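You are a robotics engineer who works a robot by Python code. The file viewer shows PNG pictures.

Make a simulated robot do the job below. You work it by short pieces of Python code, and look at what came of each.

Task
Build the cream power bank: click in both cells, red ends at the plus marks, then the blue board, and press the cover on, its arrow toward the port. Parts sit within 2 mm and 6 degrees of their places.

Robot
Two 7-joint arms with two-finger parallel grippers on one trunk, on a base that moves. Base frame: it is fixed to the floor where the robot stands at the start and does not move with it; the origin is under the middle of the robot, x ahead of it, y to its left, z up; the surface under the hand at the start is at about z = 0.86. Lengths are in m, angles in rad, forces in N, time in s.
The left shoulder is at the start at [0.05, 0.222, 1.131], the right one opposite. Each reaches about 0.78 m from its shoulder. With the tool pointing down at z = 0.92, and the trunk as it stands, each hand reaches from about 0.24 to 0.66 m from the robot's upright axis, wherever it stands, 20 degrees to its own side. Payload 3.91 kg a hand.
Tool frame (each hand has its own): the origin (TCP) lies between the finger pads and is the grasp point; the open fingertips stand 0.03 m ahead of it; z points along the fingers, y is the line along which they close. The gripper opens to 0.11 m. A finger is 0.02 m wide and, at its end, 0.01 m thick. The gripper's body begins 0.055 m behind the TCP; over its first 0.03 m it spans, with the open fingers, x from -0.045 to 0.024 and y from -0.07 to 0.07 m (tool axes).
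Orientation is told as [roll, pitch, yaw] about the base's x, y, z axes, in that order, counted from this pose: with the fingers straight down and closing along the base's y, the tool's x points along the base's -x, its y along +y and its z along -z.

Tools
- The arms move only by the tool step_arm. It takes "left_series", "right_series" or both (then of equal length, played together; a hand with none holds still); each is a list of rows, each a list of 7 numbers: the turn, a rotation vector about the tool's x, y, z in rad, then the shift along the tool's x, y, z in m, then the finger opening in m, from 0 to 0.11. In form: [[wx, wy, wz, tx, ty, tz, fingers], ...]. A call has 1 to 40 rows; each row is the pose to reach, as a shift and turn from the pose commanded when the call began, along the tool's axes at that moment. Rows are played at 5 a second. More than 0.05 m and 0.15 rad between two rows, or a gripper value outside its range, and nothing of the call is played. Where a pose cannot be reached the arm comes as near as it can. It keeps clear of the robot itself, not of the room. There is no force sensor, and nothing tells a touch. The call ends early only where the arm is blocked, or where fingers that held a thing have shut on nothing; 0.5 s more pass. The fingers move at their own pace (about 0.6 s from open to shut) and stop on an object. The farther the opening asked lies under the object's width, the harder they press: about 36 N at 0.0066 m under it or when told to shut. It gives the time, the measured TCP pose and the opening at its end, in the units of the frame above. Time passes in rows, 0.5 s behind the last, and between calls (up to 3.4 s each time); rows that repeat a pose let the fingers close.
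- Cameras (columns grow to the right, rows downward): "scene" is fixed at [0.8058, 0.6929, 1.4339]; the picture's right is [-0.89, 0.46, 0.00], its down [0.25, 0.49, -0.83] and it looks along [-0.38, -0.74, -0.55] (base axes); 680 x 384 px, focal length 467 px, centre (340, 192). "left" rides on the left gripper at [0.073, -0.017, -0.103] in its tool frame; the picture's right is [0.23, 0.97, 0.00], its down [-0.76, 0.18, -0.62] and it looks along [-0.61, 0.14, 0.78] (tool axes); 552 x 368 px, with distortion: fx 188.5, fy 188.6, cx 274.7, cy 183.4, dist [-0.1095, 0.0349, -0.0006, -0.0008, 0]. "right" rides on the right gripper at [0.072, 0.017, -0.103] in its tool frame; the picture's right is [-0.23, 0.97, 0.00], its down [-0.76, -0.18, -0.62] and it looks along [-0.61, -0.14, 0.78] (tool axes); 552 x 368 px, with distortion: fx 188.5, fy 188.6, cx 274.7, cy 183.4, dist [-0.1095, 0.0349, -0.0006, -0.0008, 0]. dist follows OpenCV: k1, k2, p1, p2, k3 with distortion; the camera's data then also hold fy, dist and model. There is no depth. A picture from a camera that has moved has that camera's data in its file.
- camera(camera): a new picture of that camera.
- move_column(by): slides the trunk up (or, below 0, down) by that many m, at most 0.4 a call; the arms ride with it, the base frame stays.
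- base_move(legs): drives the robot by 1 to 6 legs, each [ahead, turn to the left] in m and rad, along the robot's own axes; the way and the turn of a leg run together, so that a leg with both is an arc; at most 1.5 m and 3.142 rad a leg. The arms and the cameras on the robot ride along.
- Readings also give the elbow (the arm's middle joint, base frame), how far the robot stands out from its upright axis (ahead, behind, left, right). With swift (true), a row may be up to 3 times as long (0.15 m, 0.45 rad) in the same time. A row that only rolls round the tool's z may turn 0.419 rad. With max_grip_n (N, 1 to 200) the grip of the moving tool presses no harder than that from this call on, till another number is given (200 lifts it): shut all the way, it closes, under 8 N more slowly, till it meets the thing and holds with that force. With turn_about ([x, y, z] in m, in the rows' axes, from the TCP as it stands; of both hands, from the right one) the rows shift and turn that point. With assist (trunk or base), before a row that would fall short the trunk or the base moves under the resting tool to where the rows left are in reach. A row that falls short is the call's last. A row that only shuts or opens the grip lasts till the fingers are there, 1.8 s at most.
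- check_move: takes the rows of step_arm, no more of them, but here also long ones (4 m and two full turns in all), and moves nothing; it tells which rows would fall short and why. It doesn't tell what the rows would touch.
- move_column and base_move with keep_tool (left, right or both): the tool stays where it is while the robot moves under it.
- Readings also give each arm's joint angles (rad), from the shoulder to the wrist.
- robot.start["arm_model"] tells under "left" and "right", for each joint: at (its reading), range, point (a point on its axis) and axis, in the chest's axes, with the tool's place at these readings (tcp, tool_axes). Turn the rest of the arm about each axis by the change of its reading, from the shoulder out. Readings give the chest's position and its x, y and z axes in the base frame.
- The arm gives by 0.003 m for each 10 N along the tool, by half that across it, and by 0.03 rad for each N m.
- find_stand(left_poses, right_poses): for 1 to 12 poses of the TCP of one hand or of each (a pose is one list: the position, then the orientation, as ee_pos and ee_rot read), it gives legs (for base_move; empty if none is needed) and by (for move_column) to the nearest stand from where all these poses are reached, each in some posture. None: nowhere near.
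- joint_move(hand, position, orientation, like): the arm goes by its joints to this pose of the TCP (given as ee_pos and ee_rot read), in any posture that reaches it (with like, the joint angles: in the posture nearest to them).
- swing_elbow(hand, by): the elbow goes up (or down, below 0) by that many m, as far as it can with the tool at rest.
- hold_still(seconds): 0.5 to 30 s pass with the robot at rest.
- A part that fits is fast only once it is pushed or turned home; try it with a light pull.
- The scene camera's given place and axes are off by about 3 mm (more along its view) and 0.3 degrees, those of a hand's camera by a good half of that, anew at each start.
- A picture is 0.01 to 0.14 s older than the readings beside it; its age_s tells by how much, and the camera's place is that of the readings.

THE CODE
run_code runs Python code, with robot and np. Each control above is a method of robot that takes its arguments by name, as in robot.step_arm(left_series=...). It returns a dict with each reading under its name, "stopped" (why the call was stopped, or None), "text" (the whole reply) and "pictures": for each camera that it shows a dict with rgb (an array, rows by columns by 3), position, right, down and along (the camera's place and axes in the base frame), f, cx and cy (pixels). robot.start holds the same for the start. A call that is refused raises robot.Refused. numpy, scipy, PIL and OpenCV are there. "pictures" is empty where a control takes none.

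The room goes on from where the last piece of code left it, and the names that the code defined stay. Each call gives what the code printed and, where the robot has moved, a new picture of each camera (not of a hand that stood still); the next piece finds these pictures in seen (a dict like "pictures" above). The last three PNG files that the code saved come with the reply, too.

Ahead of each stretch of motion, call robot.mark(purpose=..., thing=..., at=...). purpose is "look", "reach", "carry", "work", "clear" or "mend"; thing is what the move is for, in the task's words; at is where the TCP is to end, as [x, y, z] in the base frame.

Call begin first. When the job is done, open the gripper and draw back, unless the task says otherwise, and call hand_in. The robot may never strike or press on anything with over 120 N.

Request:
begin()

```text
The code runs in /workdir/runs/start0.
time_s: 0.0
left_ee_pos: [0.2827, 0.1912, 1.1227]
left_ee_rot: [0.0, 0.001, 0.003]
left_finger_gap: 0.1099
left_joint angles: [-0.255, 2.334, 0.817, 2.217, 2.409, -1.438, 1.007]
left_elbow: [0.12, 0.4271, 1.3352]
right_ee_pos: [0.3844, -0.1197, 1.1762]
right_ee_rot: [-0.001, -0.002, 0.001]
right_finger_gap: 0.11
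right_joint angles: [1.957, 0.546, -1.271, 1.674, -1.154, 2.011, -1.868]
right_elbow: [0.2924, -0.36, 1.2363]
trunk travel left (down, up): [-0.373, 0.11]
robot x, y, heading: [-0.0002, 0.0022, -0.001]
stands out: [0.43, 0.293, 0.498, 0.428]
chest position: [0.0002, 0.0006, 1.1321]
chest axes: [[1.0, 0.0, 0.0], [0.0, 1.0, 0.0], [0.0, 0.0, 1.0]]
at 0 s; pictures: scene, right, left
```

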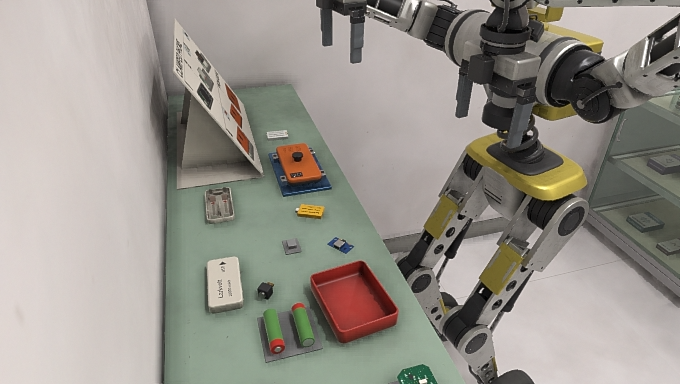

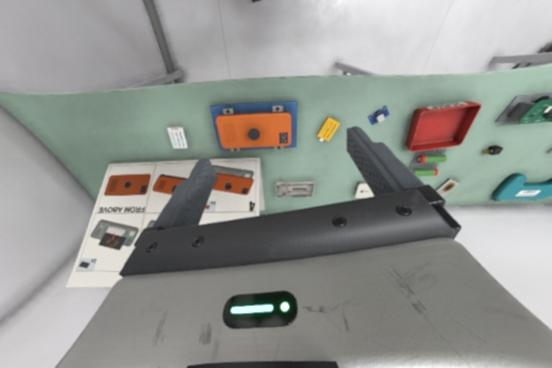

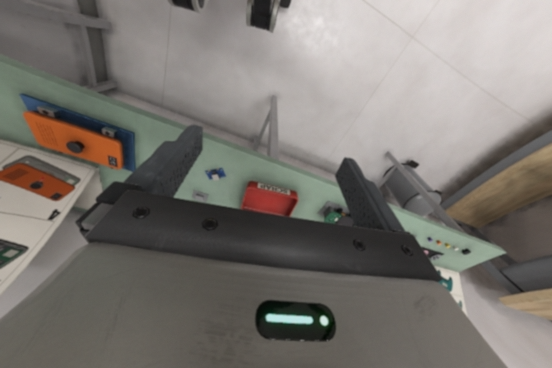

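```python
from PIL import Image
import cv2
st=robot.start
print(st.keys())
for k,p in st['pictures'].items():
    print(k,{a:b for a,b in p.items() if a!='rgb'})
print(st['arm_model'])
def crop(p,box,s,name):
    im=Image.fromarray(np.array(p['rgb']).astype(np.uint8)).crop(box)
    im=im.resize((int(im.width*s),int(im.height*s)),Image.BICUBIC); im.save(name)
sc=st['pictures']['scene']
crop(sc,(160,130,420,384),4.5,'a.png')
crop(sc,(160,10,340,200),6,'b.png')
crop(st['pictures']['right'],(60,80,480,300),3.5,'c.png')
```

```text
dict_keys(['stopped', 'text', 'time_s', 'left_ee_pos', 'left_ee_rot', 'left_finger_gap', 'left_joint angles', 'left_elbow', 'right_ee_pos', 'right_ee_rot', 'right_finger_gap', 'right_joint angles', 'right_elbow', 'trunk travel left (down, up)', 'robot x, y, heading', 'stands out', 'chest position', 'chest axes', 'pictures', 'arm_model'])
scene {'position': array([0.8058, 0.6929, 1.4339]), 'right': array([-0.8892,  0.4575,  0.    ]), 'down': array([ 0.2535,  0.4926, -0.8325]), 'along': array([-0.3809, -0.7403, -0.554 ]), 'f': 467.4, 'cx': 340.0, 'cy': 192.0, 'age_s': 0.09}
right {'position': array([ 0.3123, -0.1032,  1.2777]), 'right': array([0.2282, 0.9736, 0.0012]), 'down': array([ 0.7613, -0.1792,  0.6232]), 'along': array([ 0.607 , -0.1412, -0.7821]), 'f': 188.5, 'cx': 274.7, 'cy': 183.4, 'fy': 188.6, 'dist': array([-0.1095,  0.0349, -0.0006, -0.0008,  0.    ]), 'model': 'radial', 'age_s': 0.048}
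left {'position': array([0.2107, 0.1757, 1.2271]), 'right': array([-2.279e-01,  9.737e-01,  9.000e-04]), 'down': array([0.7615, 0.1776, 0.6234]), 'along': array([ 0.6068,  0.1427, -0.7819]), 'f': 188.5, 'cx': 274.7, 'cy': 183.4, 'fy': 188.6, 'dist': array([-0.1095,  0.0349, -0.0006, -0.0008,  0.    ]), 'model': 'radial', 'age_s': 0.026}
{'left': {'at': [-0.25429, 2.33281, 0.81751, 2.21604, 2.40908, -1.4385, 1.00793], 'range': [[-1.15192, 2.96706], [-0.40143, 2.56563], [-2.56563, 2.56563], [0.03491, 2.51327], [-2.86234, 2.86234], [-2.00713, 2.00713], [-3.00197, 3.00197]], 'point': [[0.05, 0.1578, 0.0], [0.05, 0.2222, 0.0], [0.0655, 0.2868, 0.0597], [0.1176, 0.4275, 0.2056], [0.1788, 0.3558, 0.2083], [0.2827, 0.1918, 0.1826], [0.2827, 0.1918, 0.1276]], 'axis': [[0.0, -1.0, 0.0], [0.9678, 0.0, -0.2516], [-0.1737, -0.7234, -0.6682], [0.5815, 0.4722, -0.6624], [-0.5305, 0.8375, 0.1313], [-0.8448, -0.5351, -0.0006], [-0.0009, 0.0002, 1.0]], 'slides': [False, False, False, False, False, False, False], 'tcp': [0.2829, 0.1917, -0.0074], 'tool_axes': [[-1.0, -0.0016, -0.0009], [-0.0016, 1.0, -0.0002], [0.0009, -0.0002, -1.0]]}, 'right': {'at': [1.95651, 0.54611, -1.27025, 1.67447, -1.15296, 2.00992, -1.86768], 'range': [[-1.15192, 2.96706], [-0.40143, 2.56563], [-2.56563, 2.56563], [0.03491, 2.51327], [-2.86234, 2.86234], [-2.00713, 2.00713], [-3.00197, 3.00197]], 'point': [[0.05, -0.1578, 0.0], [0.05, -0.2222, 0.0], [0.1207, -0.2686, 0.0287], [0.2926, -0.3605, 0.1049], [0.3335, -0.2894, 0.1514], [0.3853, -0.1199, 0.2347], [0.3853, -0.1199, 0.1797]], 'axis': [[0.0, -1.0, 0.0], [0.3762, 0.0, -0.9266], [0.7918, -0.5194, 0.3214], [-0.5018, -0.253, 0.8272], [0.2646, 0.8656, 0.4252], [-0.9563, 0.2924, -0.0001], [0.0001, 0.0, -1.0]], 'slides': [False, False, False, False, False, False,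 False], 'tcp': [0.3853, -0.1199, 0.0447], 'tool_axes': [[-1.0, -0.0002, -0.0001], [-0.0002, 1.0, 0.0], [0.0001, 0.0, -1.0]]}}
at 0 s; pictures: a.png, b.png, c.png
```

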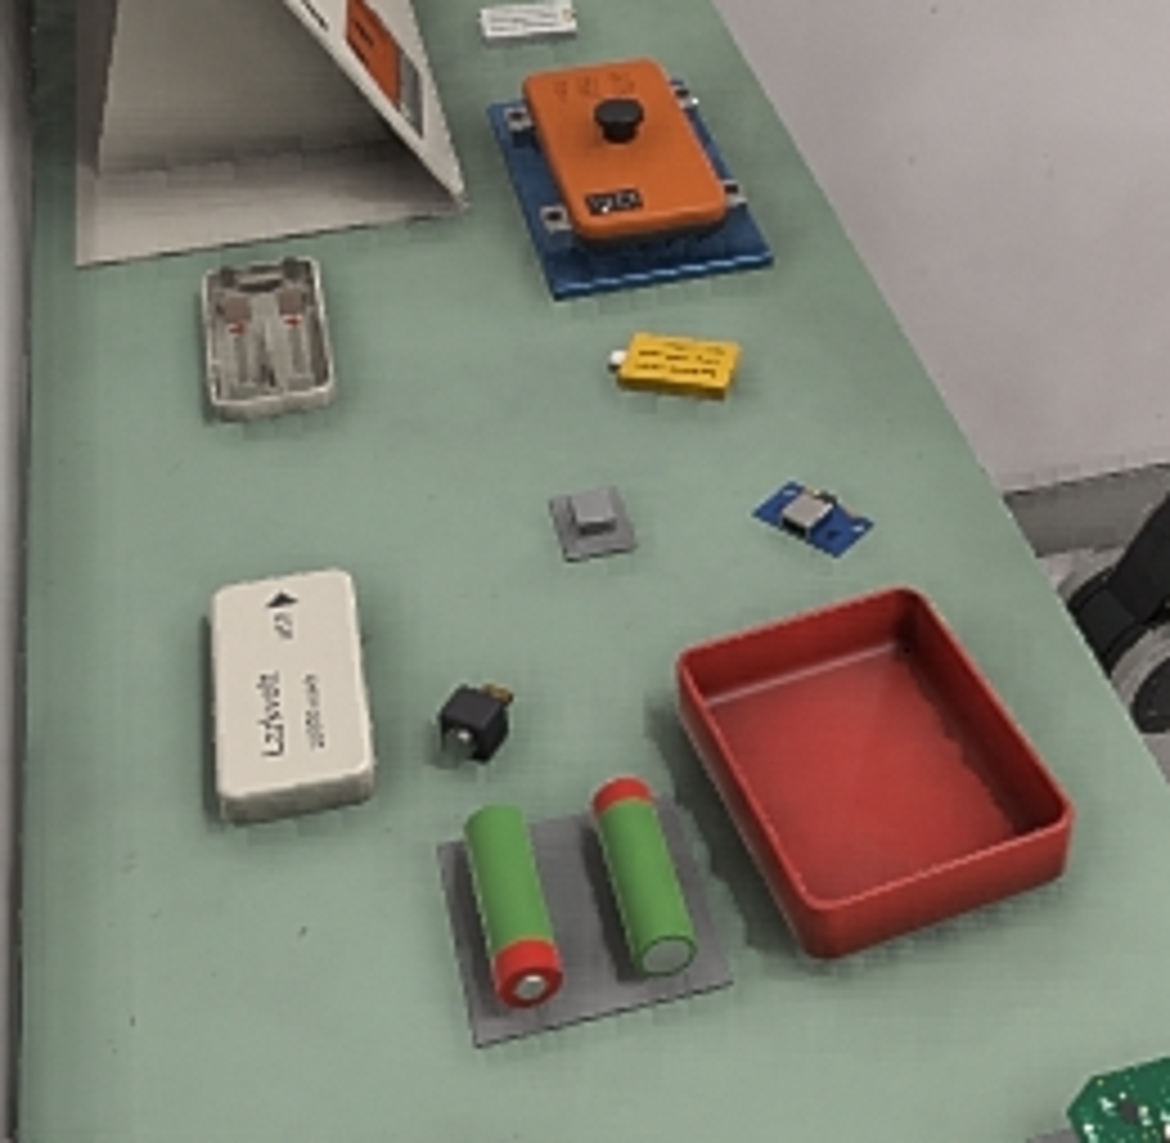

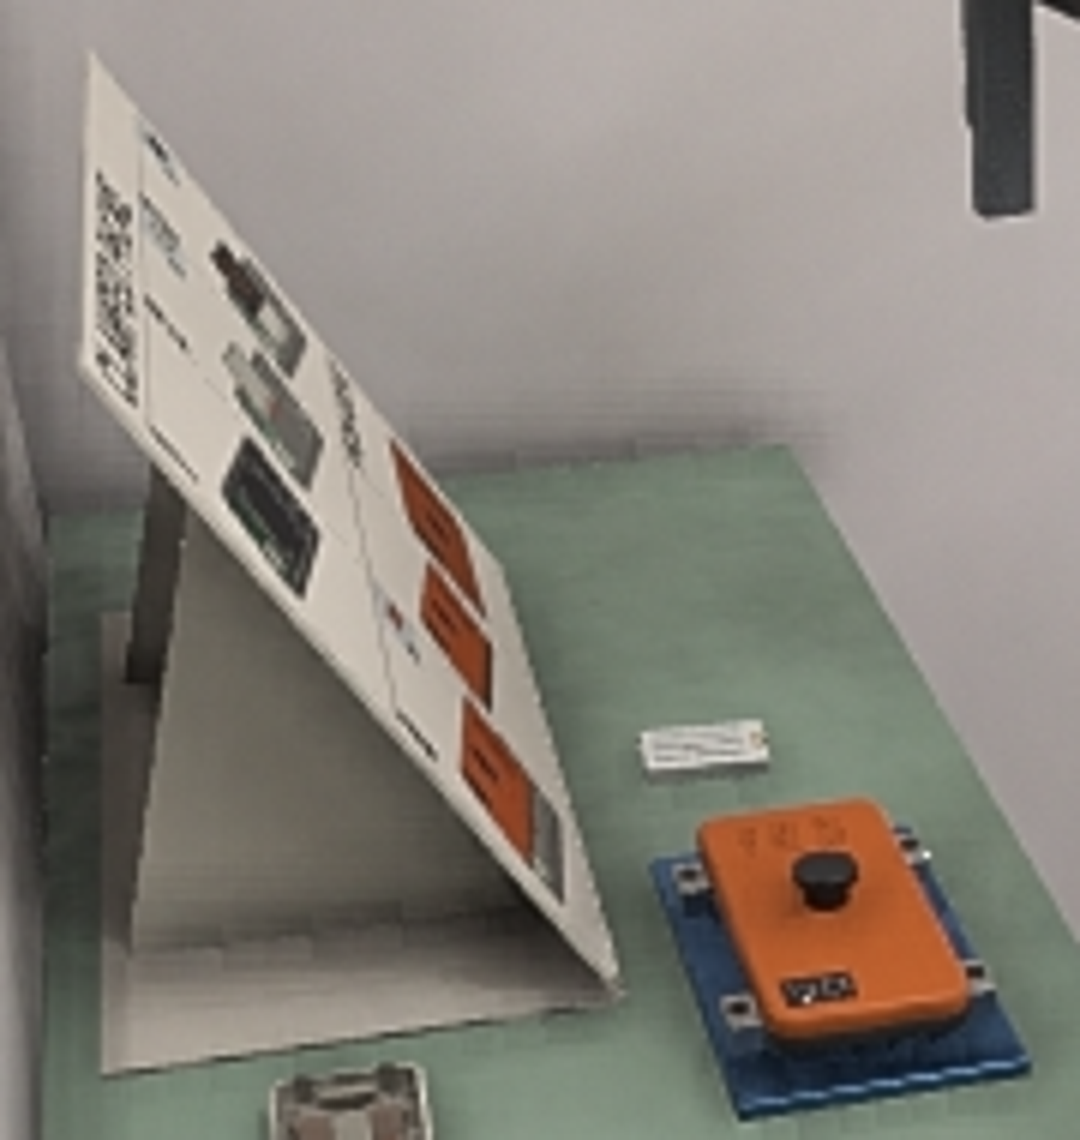

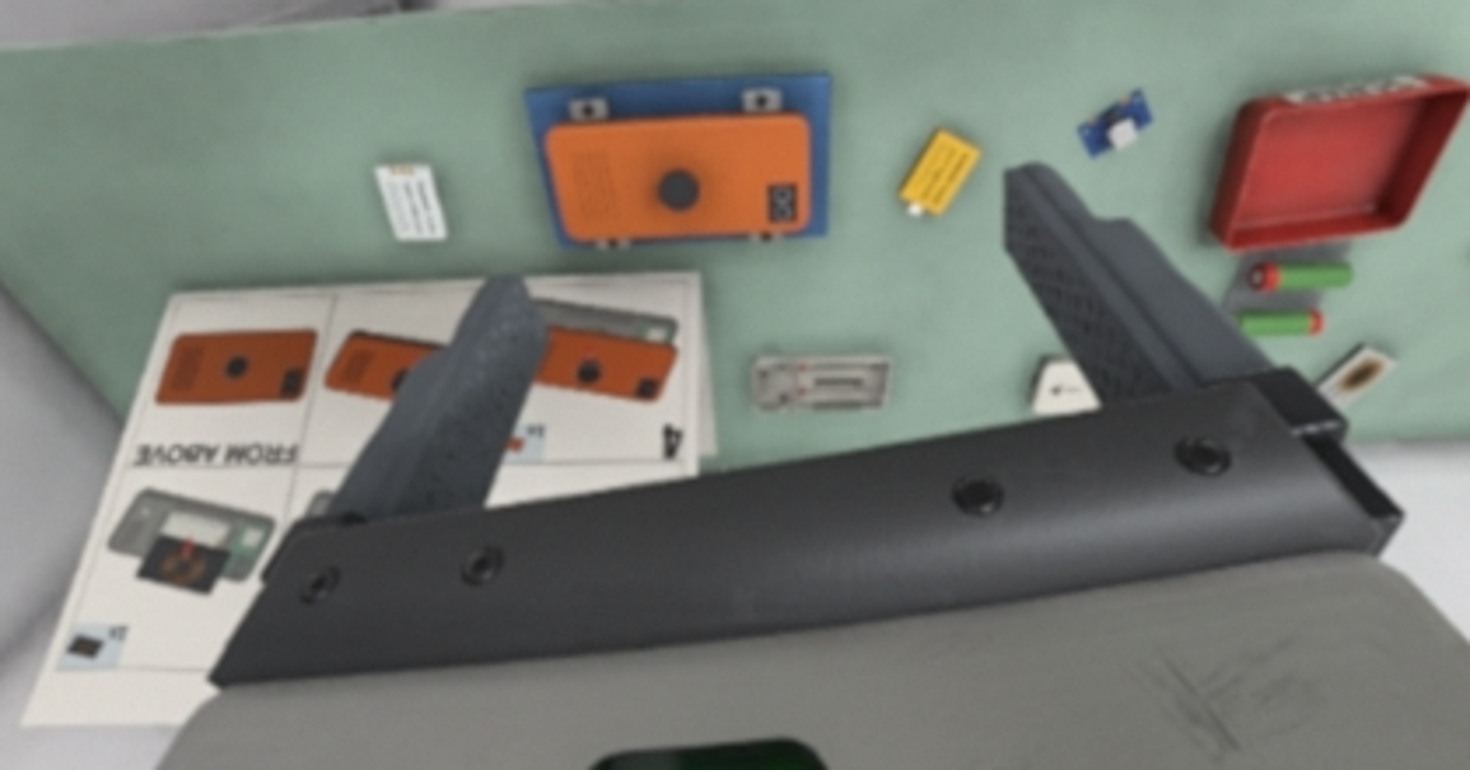

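```python
from scipy.spatial.transform import Rotation as Rot
def camR(p):
    R=np.stack([p['right'],p['down'],p['along']],1).astype(float)
    u,s,vt=np.linalg.svd(R); return u@vt
def Kof(p): return np.array([[p['f'],0,p['cx']],[0,p.get('fy',p['f']),p['cy']],[0,0,1.]])
def Dof(p): return np.array(p.get('dist',np.zeros(5)),float)
def proj(p,X):
    X=np.asarray(X,float); sh=X.shape[:-1]
    Xc=(X.reshape(-1,3)-p['position'])@camR(p)
    x=Xc[:,0]/Xc[:,2];y=Xc[:,1]/Xc[:,2]
    k1,k2,p1,p2,k3=Dof(p); r2=x*x+y*y
    d=1+k1*r2+k2*r2*r2+k3*r2**3
    xd=x*d+2*p1*x*y+p2*(r2+2*x*x); yd=y*d+p1*(r2+2*y*y)+2*p2*x*y
    K=Kof(p)
    uv=np.stack([K[0,0]*xd+K[0,2],K[1,1]*yd+K[1,2]],1)
    uv[Xc[:,2]<=0]=-1e4
    return uv.reshape(sh+(2,))
def ray(p,uv):
    n=cv2.undistortPointsIter(np.array(uv,float).reshape(-1,1,2),Kof(p),Dof(p),None,None,(cv2.TERM_CRITERIA_COUNT|cv2.TERM_CRITERIA_EPS,100,1e-10)).reshape(2)
    d=camR(p)@np.array([n[0],n[1],1]); return d/np.linalg.norm(d)
def onz(p,uv,z):
    d=ray(p,uv); return p['position']+d*(z-p['position'][2])/d[2]
def tri(obs):
    A=np.zeros((3,3));b=np.zeros(3)
    for p,uv in obs:
        d=ray(p,uv);M=np.eye(3)-np.outer(d,d);A+=M;b+=M@p['position']
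    X=np.linalg.solve(A,b)
    return X,[np.round(proj(p,X)-uv,2) for p,uv in obs]
def ortho(p,x0,x1,y0,y1,z,res,name=None,grid=0.02):
    # picture up = +x, picture right = -y
    xs=np.arange(x1,x0,-res); ys=np.arange(y1,y0,-res)
    Y,X=np.meshgrid(ys,xs)
    uv=proj(p,np.stack([X,Y,np.full_like(X,z)],-1)).astype(np.float32)
    im=cv2.remap(np.array(p['rgb']).astype(np.uint8),uv[...,0],uv[...,1],cv2.INTER_CUBIC)
    im=np.ascontiguousarray(im)
    if grid:
        ov=im.copy()
        for gx in np.arange(np.ceil(x0/grid)*grid,x1,grid):
            r=int(round((x1-gx)/res)); cv2.line(ov,(0,r),(im.shape[1],r),(0,255,255),1)
        for gy in np.arange(np.ceil(y0/grid)*grid,y1,grid):
            c=int(round((y1-gy)/res)); cv2.line(ov,(c,0),(c,im.shape[0]),(0,255,255),1)
        im=cv2.addWeighted(ov,0.25,im,0.75,0)
        for gx in np.arange(np.ceil(x0/grid)*grid,x1,grid):
            r=int(round((x1-gx)/res)); cv2.putText(im,'%.0f'%(gx*1000),(0,r),0,0.4,(255,255,0),1)
        for gy in np.arange(np.ceil(y0/grid)*grid,y1,grid):
            c=int(round((y1-gy)/res)); cv2.putText(im,'%.0f'%(gy*1000),(c,12),0,0.4,(255,255,0),1)
    if name: Image.fromarray(im).save(name)
    return im
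def avgcam(name,n=6):
    ps=[robot.camera(camera=name)['pictures'][name] for i in range(n)]
    p=dict(ps[-1]); p['rgb']=np.clip(np.round(np.mean([q['rgb'].astype(float) for q in ps],0)),0,255).astype(np.uint8)
    return p
S0=avgcam('scene',4); R0=st['pictures']['right']; L0=st['pictures']['left']
print(np.std(S0['rgb'].astype(float)-sc['rgb']))
ortho(S0,0.3,0.8,-0.35,0.4,0.86,0.0006,'a.png',0.05)
ortho(R0,0.3,0.8,-0.35,0.4,0.86,0.0006,'b.png',0.05)
crop(S0,(195,178,245,232),20,'c.png')
```

```text
0.9117030337385934
at 0 s; pictures: a.png, b.png, c.png
```

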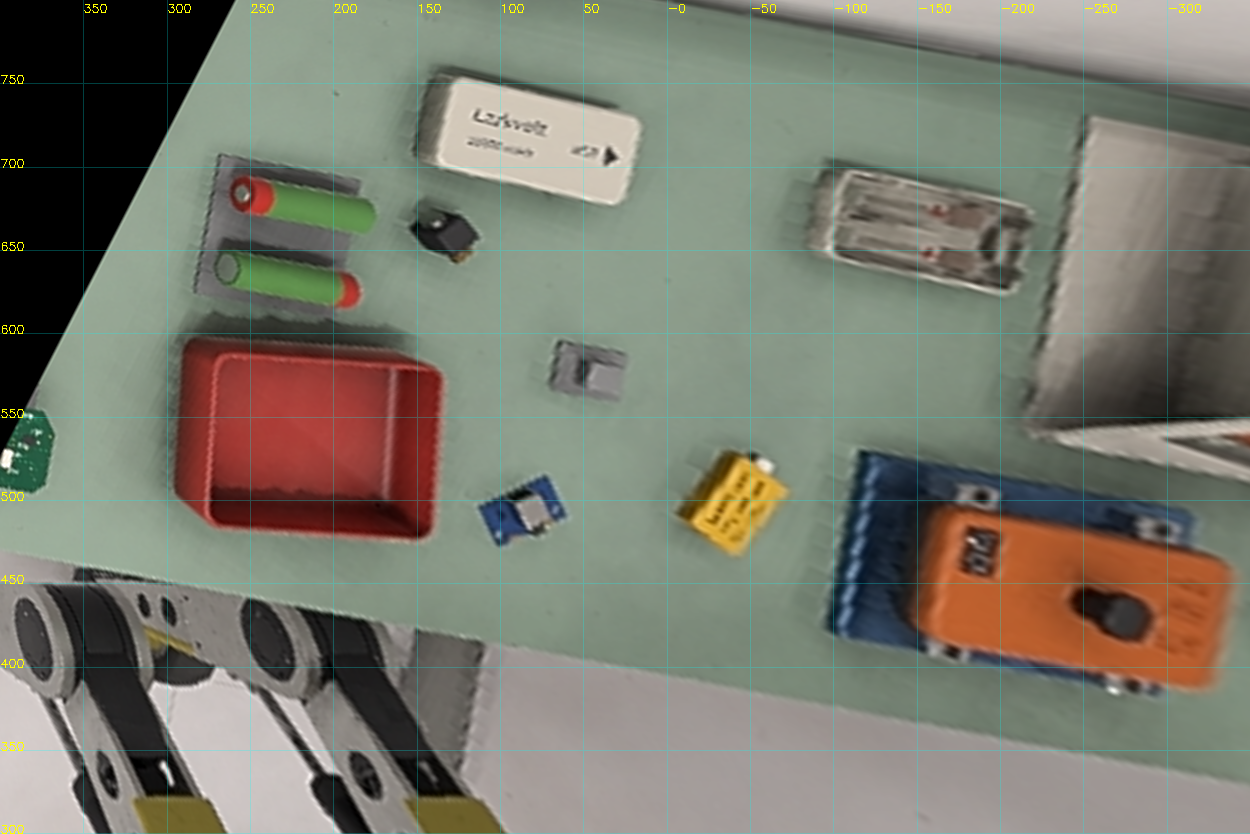

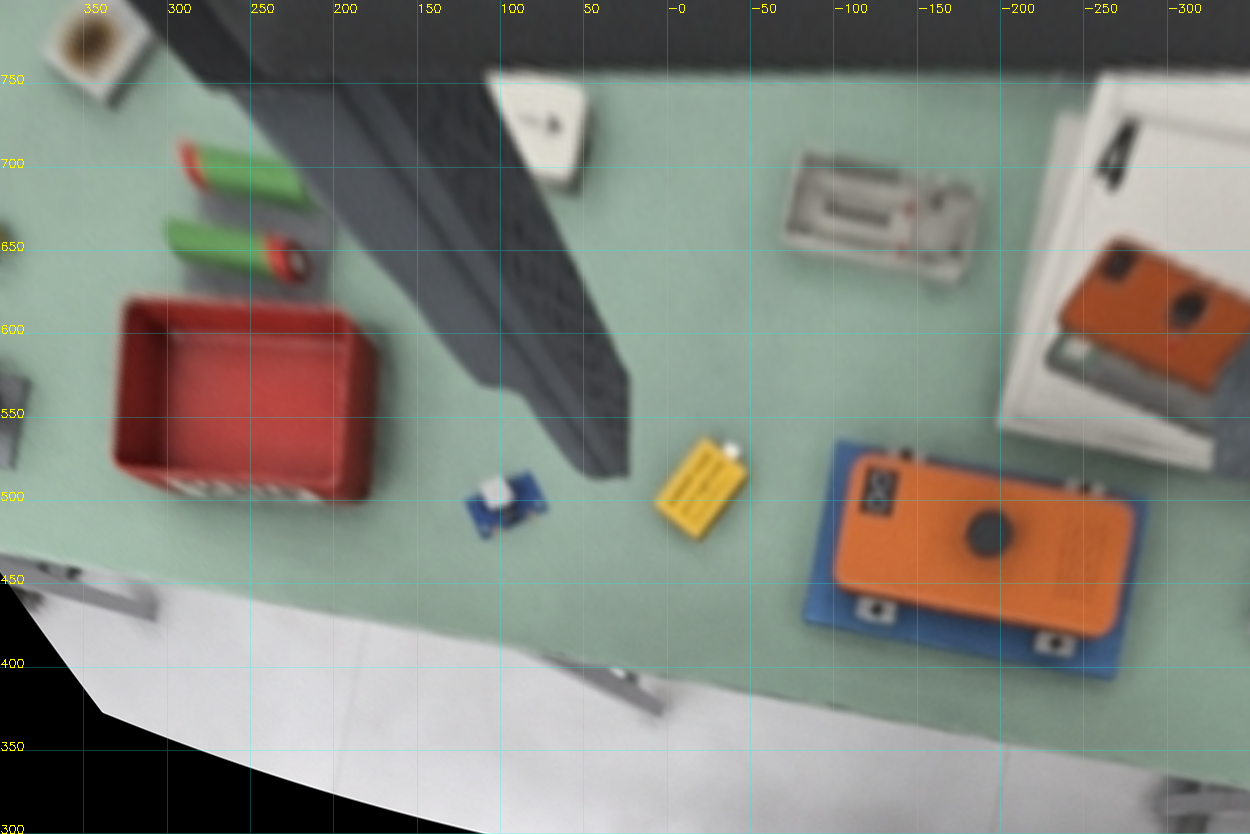

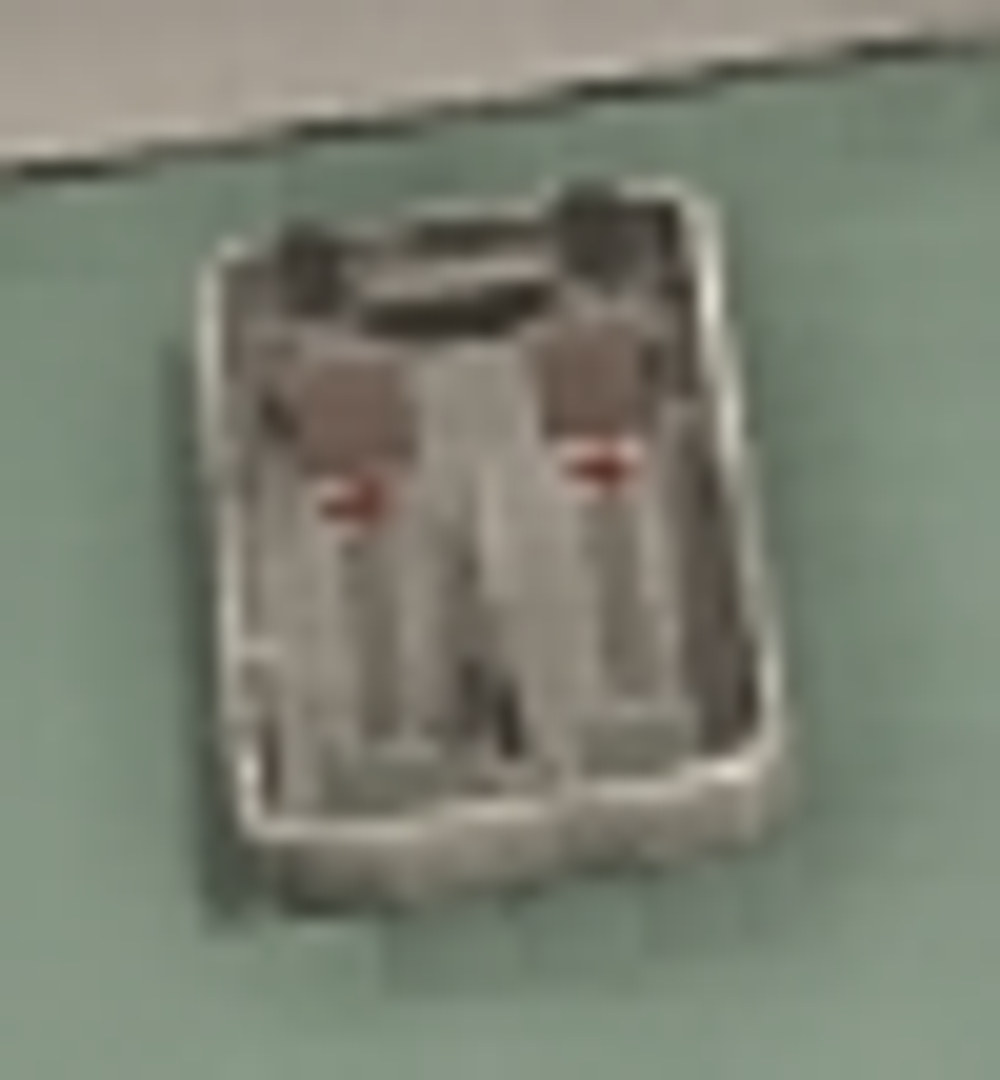

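```python
crop(S0,(272,225,362,265),14,'a.png')
crop(S0,(195,245,335,370),9,'b.png')
crop(L0,(170,140,370,240),7,'c.png')
```

```text
at 0 s; pictures: a.png, b.png, c.png
```

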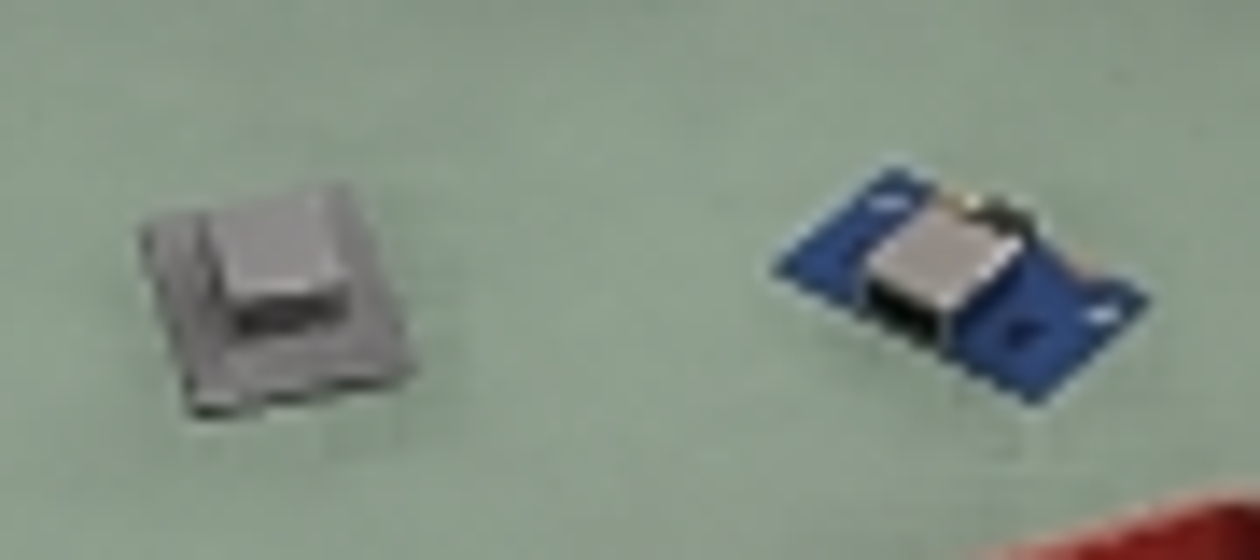

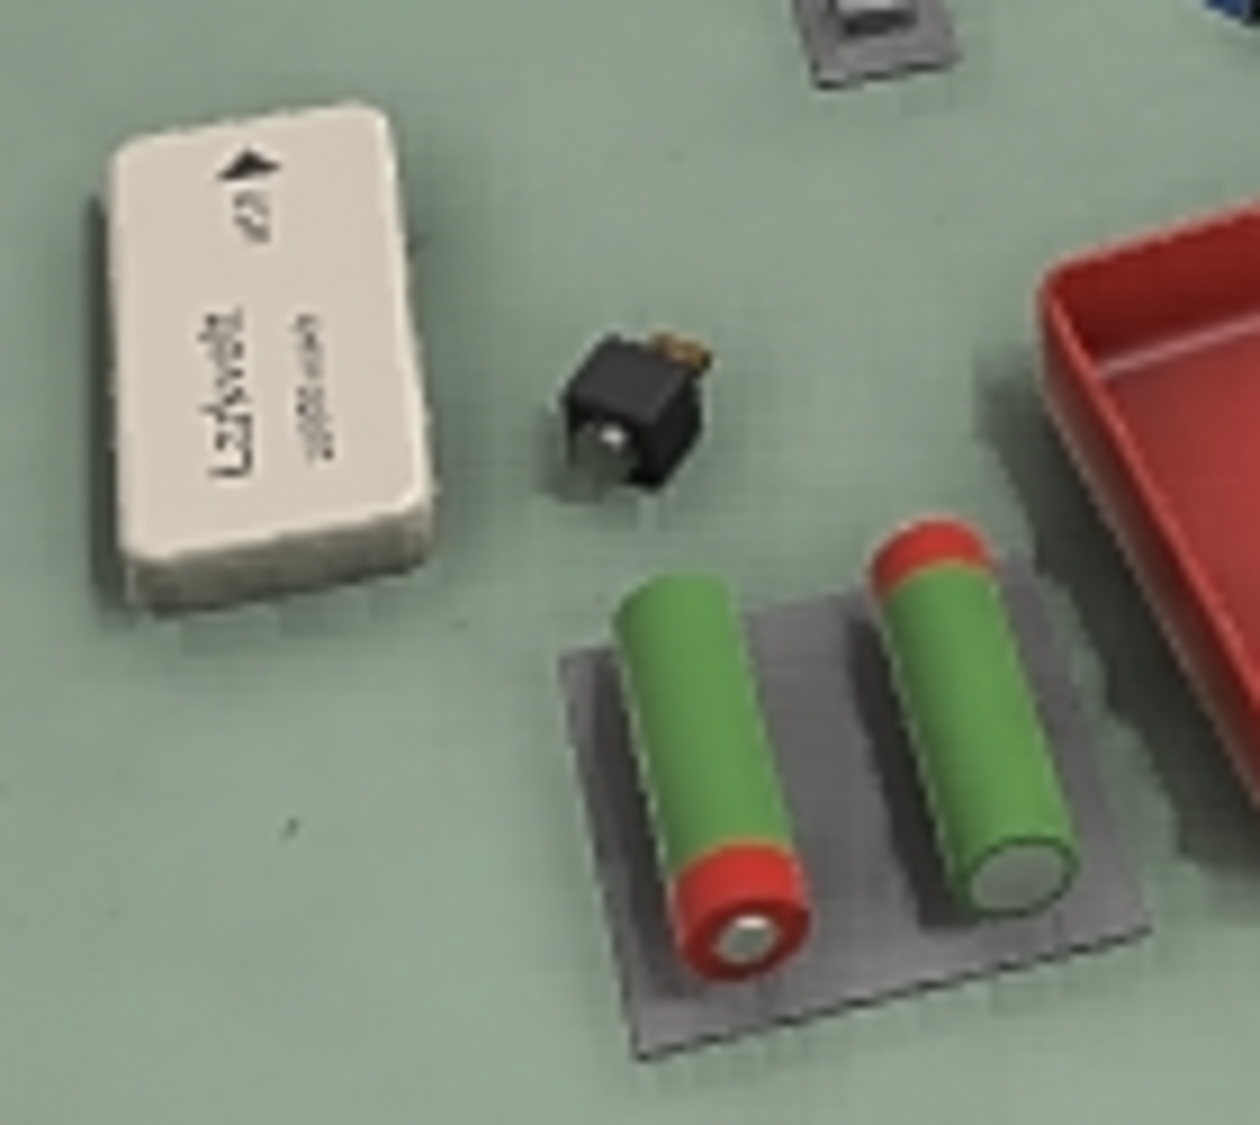

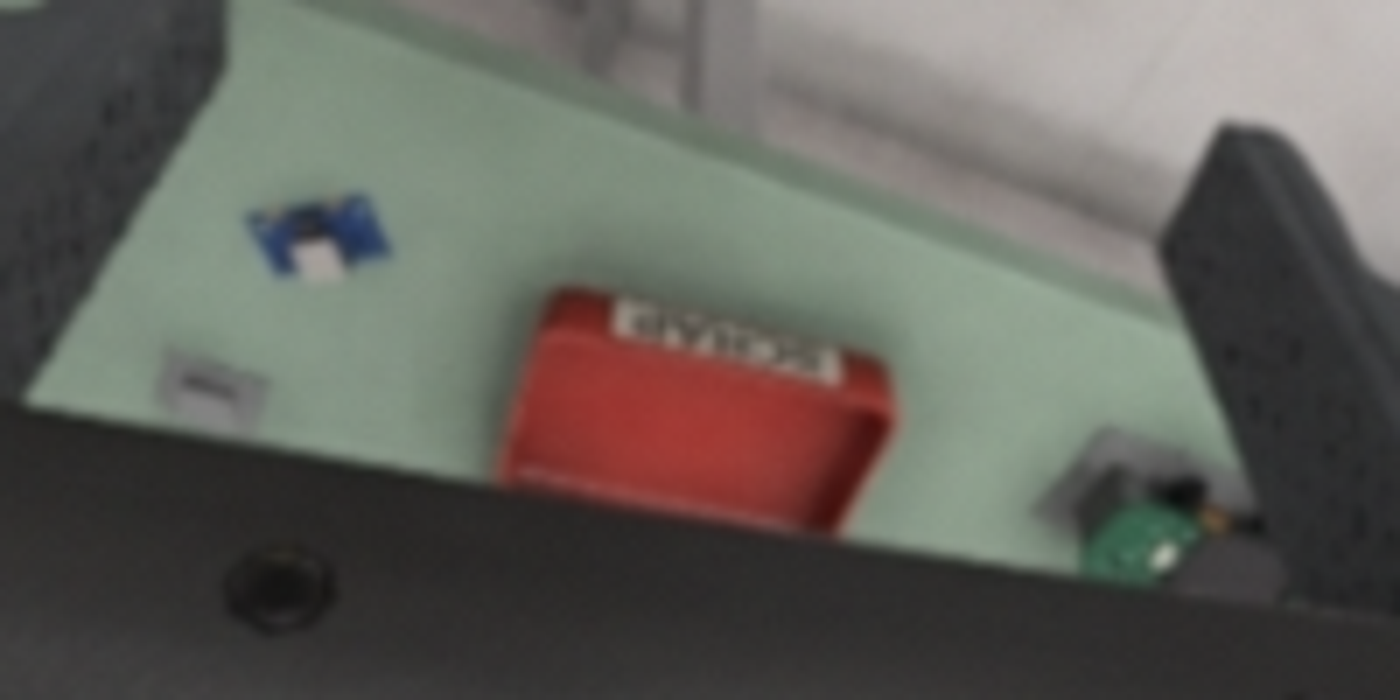

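```python
def cropg(p,box,s,name,step=10,pts=None,lines=None):
    x0,y0,x1,y1=box
    M=np.array([[s,0,-x0*s],[0,s,-y0*s]],float)
    im=cv2.warpAffine(np.array(p['rgb']).astype(np.uint8),M,(int((x1-x0)*s),int((y1-y0)*s)),flags=cv2.INTER_CUBIC)
    if step:
        for u in range(int(np.ceil(x0/step)*step),int(x1),step):
            c=int((u-x0)*s); cv2.line(im,(c,0),(c,8),(255,255,0),1); cv2.putText(im,str(u),(c+2,20),0,0.4,(255,255,0),1)
        for v in range(int(np.ceil(y0/step)*step),int(y1),step):
            r=int((v-y0)*s); cv2.line(im,(0,r),(8,r),(255,255,0),1); cv2.putText(im,str(v),(10,r+4),0,0.4,(255,255,0),1)
    if pts is not None:
        for uv in proj(p,np.array(pts)):
            c=(int(round((uv[0]-x0)*s)),int(round((uv[1]-y0)*s))); cv2.drawMarker(im,c,(255,0,255),cv2.MARKER_CROSS,9,1)
    if lines is not None:
        cols=[(255,0,255),(0,255,255),(255,255,0),(0,100,255)]
        for i,L in enumerate(lines):
            uv=(proj(p,np.array(L))-[x0,y0])*s
            cv2.polylines(im,[np.round(uv*16).astype(np.int32)],False,cols[i%4],1,cv2.LINE_AA,4)
    if name: Image.fromarray(im).save(name)
    return im
cropg(S0,(300,0,680,384),3,'a.png',20)
cropg(S0,(160,0,340,240),5,'b.png',20)
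cropg(R0,(40,90,340,310),5,'c.png',20)
```

```text
at 0 s; pictures: a.png, b.png, c.png
```

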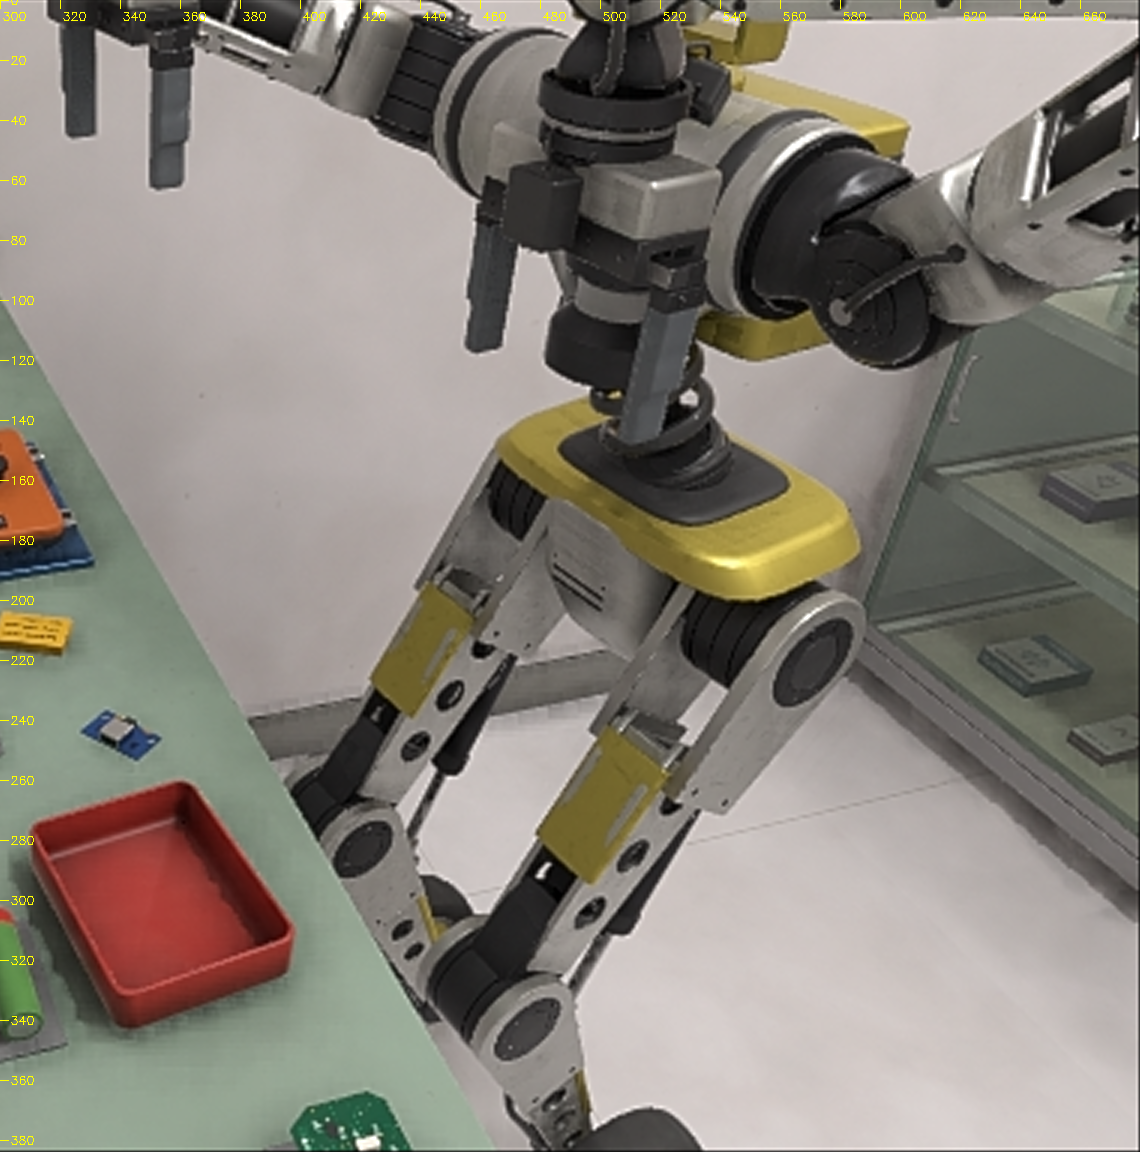

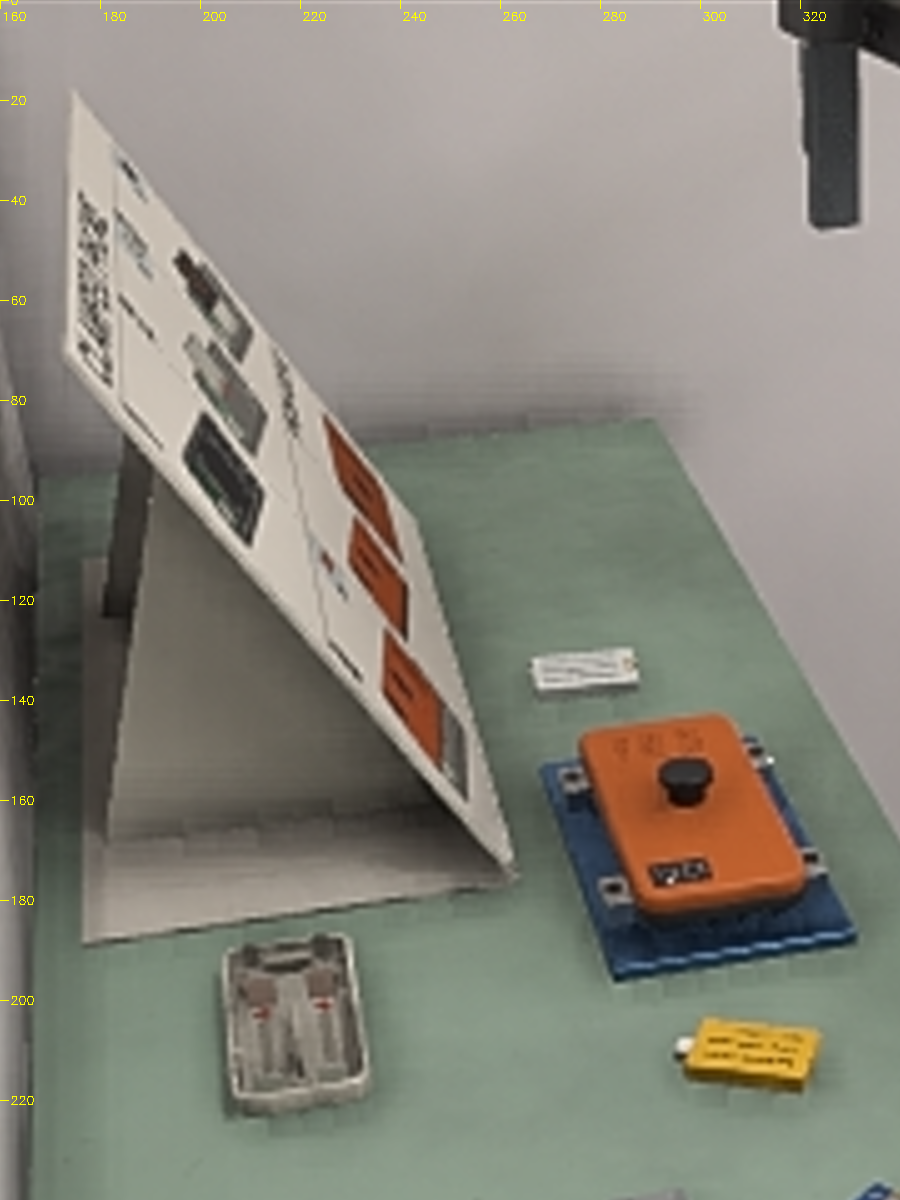

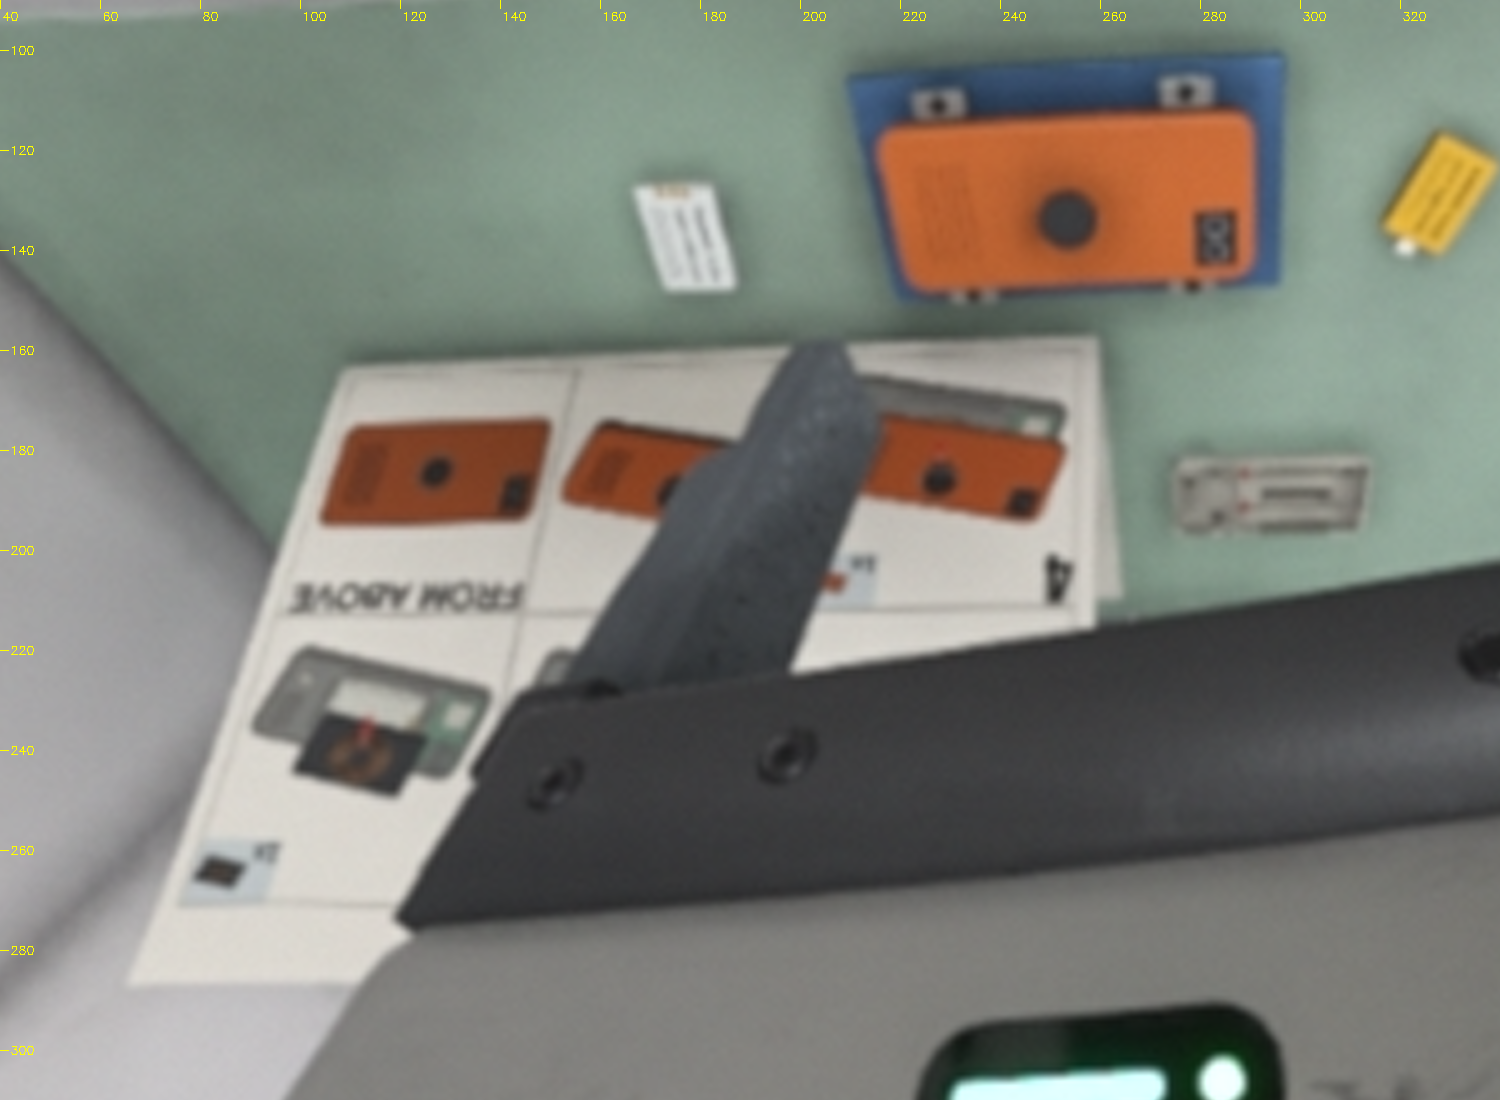

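```python
np.set_printoptions(precision=4,suppress=True,linewidth=150)
print('easel base back',tri([(S0,(176.7,188.2)),(R0,(264.3,209.6))]))
print('easel front',tri([(S0,(263,175)),(R0,(259.6,157.4))]))
print('easel top far',tri([(S0,(174.4,17.6)),(R0,(65.6,286.8))]))
print('easel bot far',tri([(S0,(243.2,103.5)),(R0,(108.2,163.4))]))
print('plus far',tri([(S0,(212.3,202.7)),(R0,(288.8,191.3))]))
print('plus near',tri([(S0,(224.6,201.0)),(R0,(289,184.6))]))
print('blue jig',tri([(S0,(331,186.5)),(R0,(297,100.4))]),tri([(S0,(283,194)),(R0,(295.7,146.8))]))
print('yellow',tri([(S0,(324.2,205.7)),(R0,(328.6,116.2))]))
d=ray(S0,(173,70.5))
for z in (1.08,1.09,1.1,1.11): print(onz(S0,(173,70.5),z))
cropg(R0,(330,90,490,200),9,'a.png',10)
cropg(S0,(200,225,400,370),7,'b.png',10)
cropg(L0,(180,155,240,210),16,'c.png',10)
```

```text
easel base back (array([ 0.7294, -0.2354,  0.8683]), [array([1.36, 1.16]), array([-0.4 ,  1.15])])
easel front (array([ 0.5424, -0.1968,  0.8716]), [array([1.55, 0.89]), array([-0.55,  1.53])])
easel top far (array([ 0.6083, -0.6391,  1.1294]), [array([0.74, 2.36]), array([-3.09,  3.22])])
easel bot far (array([ 0.4604, -0.6034,  0.875 ]), [array([1.4 , 1.46]), array([-1.01,  1.96])])
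plus far (array([ 0.6732, -0.1466,  0.867 ]), [array([1.55, 1.06]), array([-0.45,  1.26])])
plus near (array([ 0.6484, -0.1413,  0.867 ]), [array([1.46, 0.94]), array([-0.44,  1.21])])
blue jig (array([ 0.426 , -0.0828,  0.8731]), [array([1.2 , 0.27]), array([-0.49,  1.3 ])]) (array([ 0.5315, -0.1032,  0.8729]), [array([1.04, 0.46]), array([-0.37,  0.95])])
yellow (array([ 0.4725, -0.021 ,  0.8754]), [array([1.12, 0.27]), array([-0.47,  1.05])])
[ 0.6705 -0.3888  1.08  ]
[ 0.6743 -0.3582  1.09  ]
[ 0.6781 -0.3277  1.1   ]
[ 0.682  -0.2971  1.11  ]
at 0 s; pictures: a.png, b.png, c.png
```

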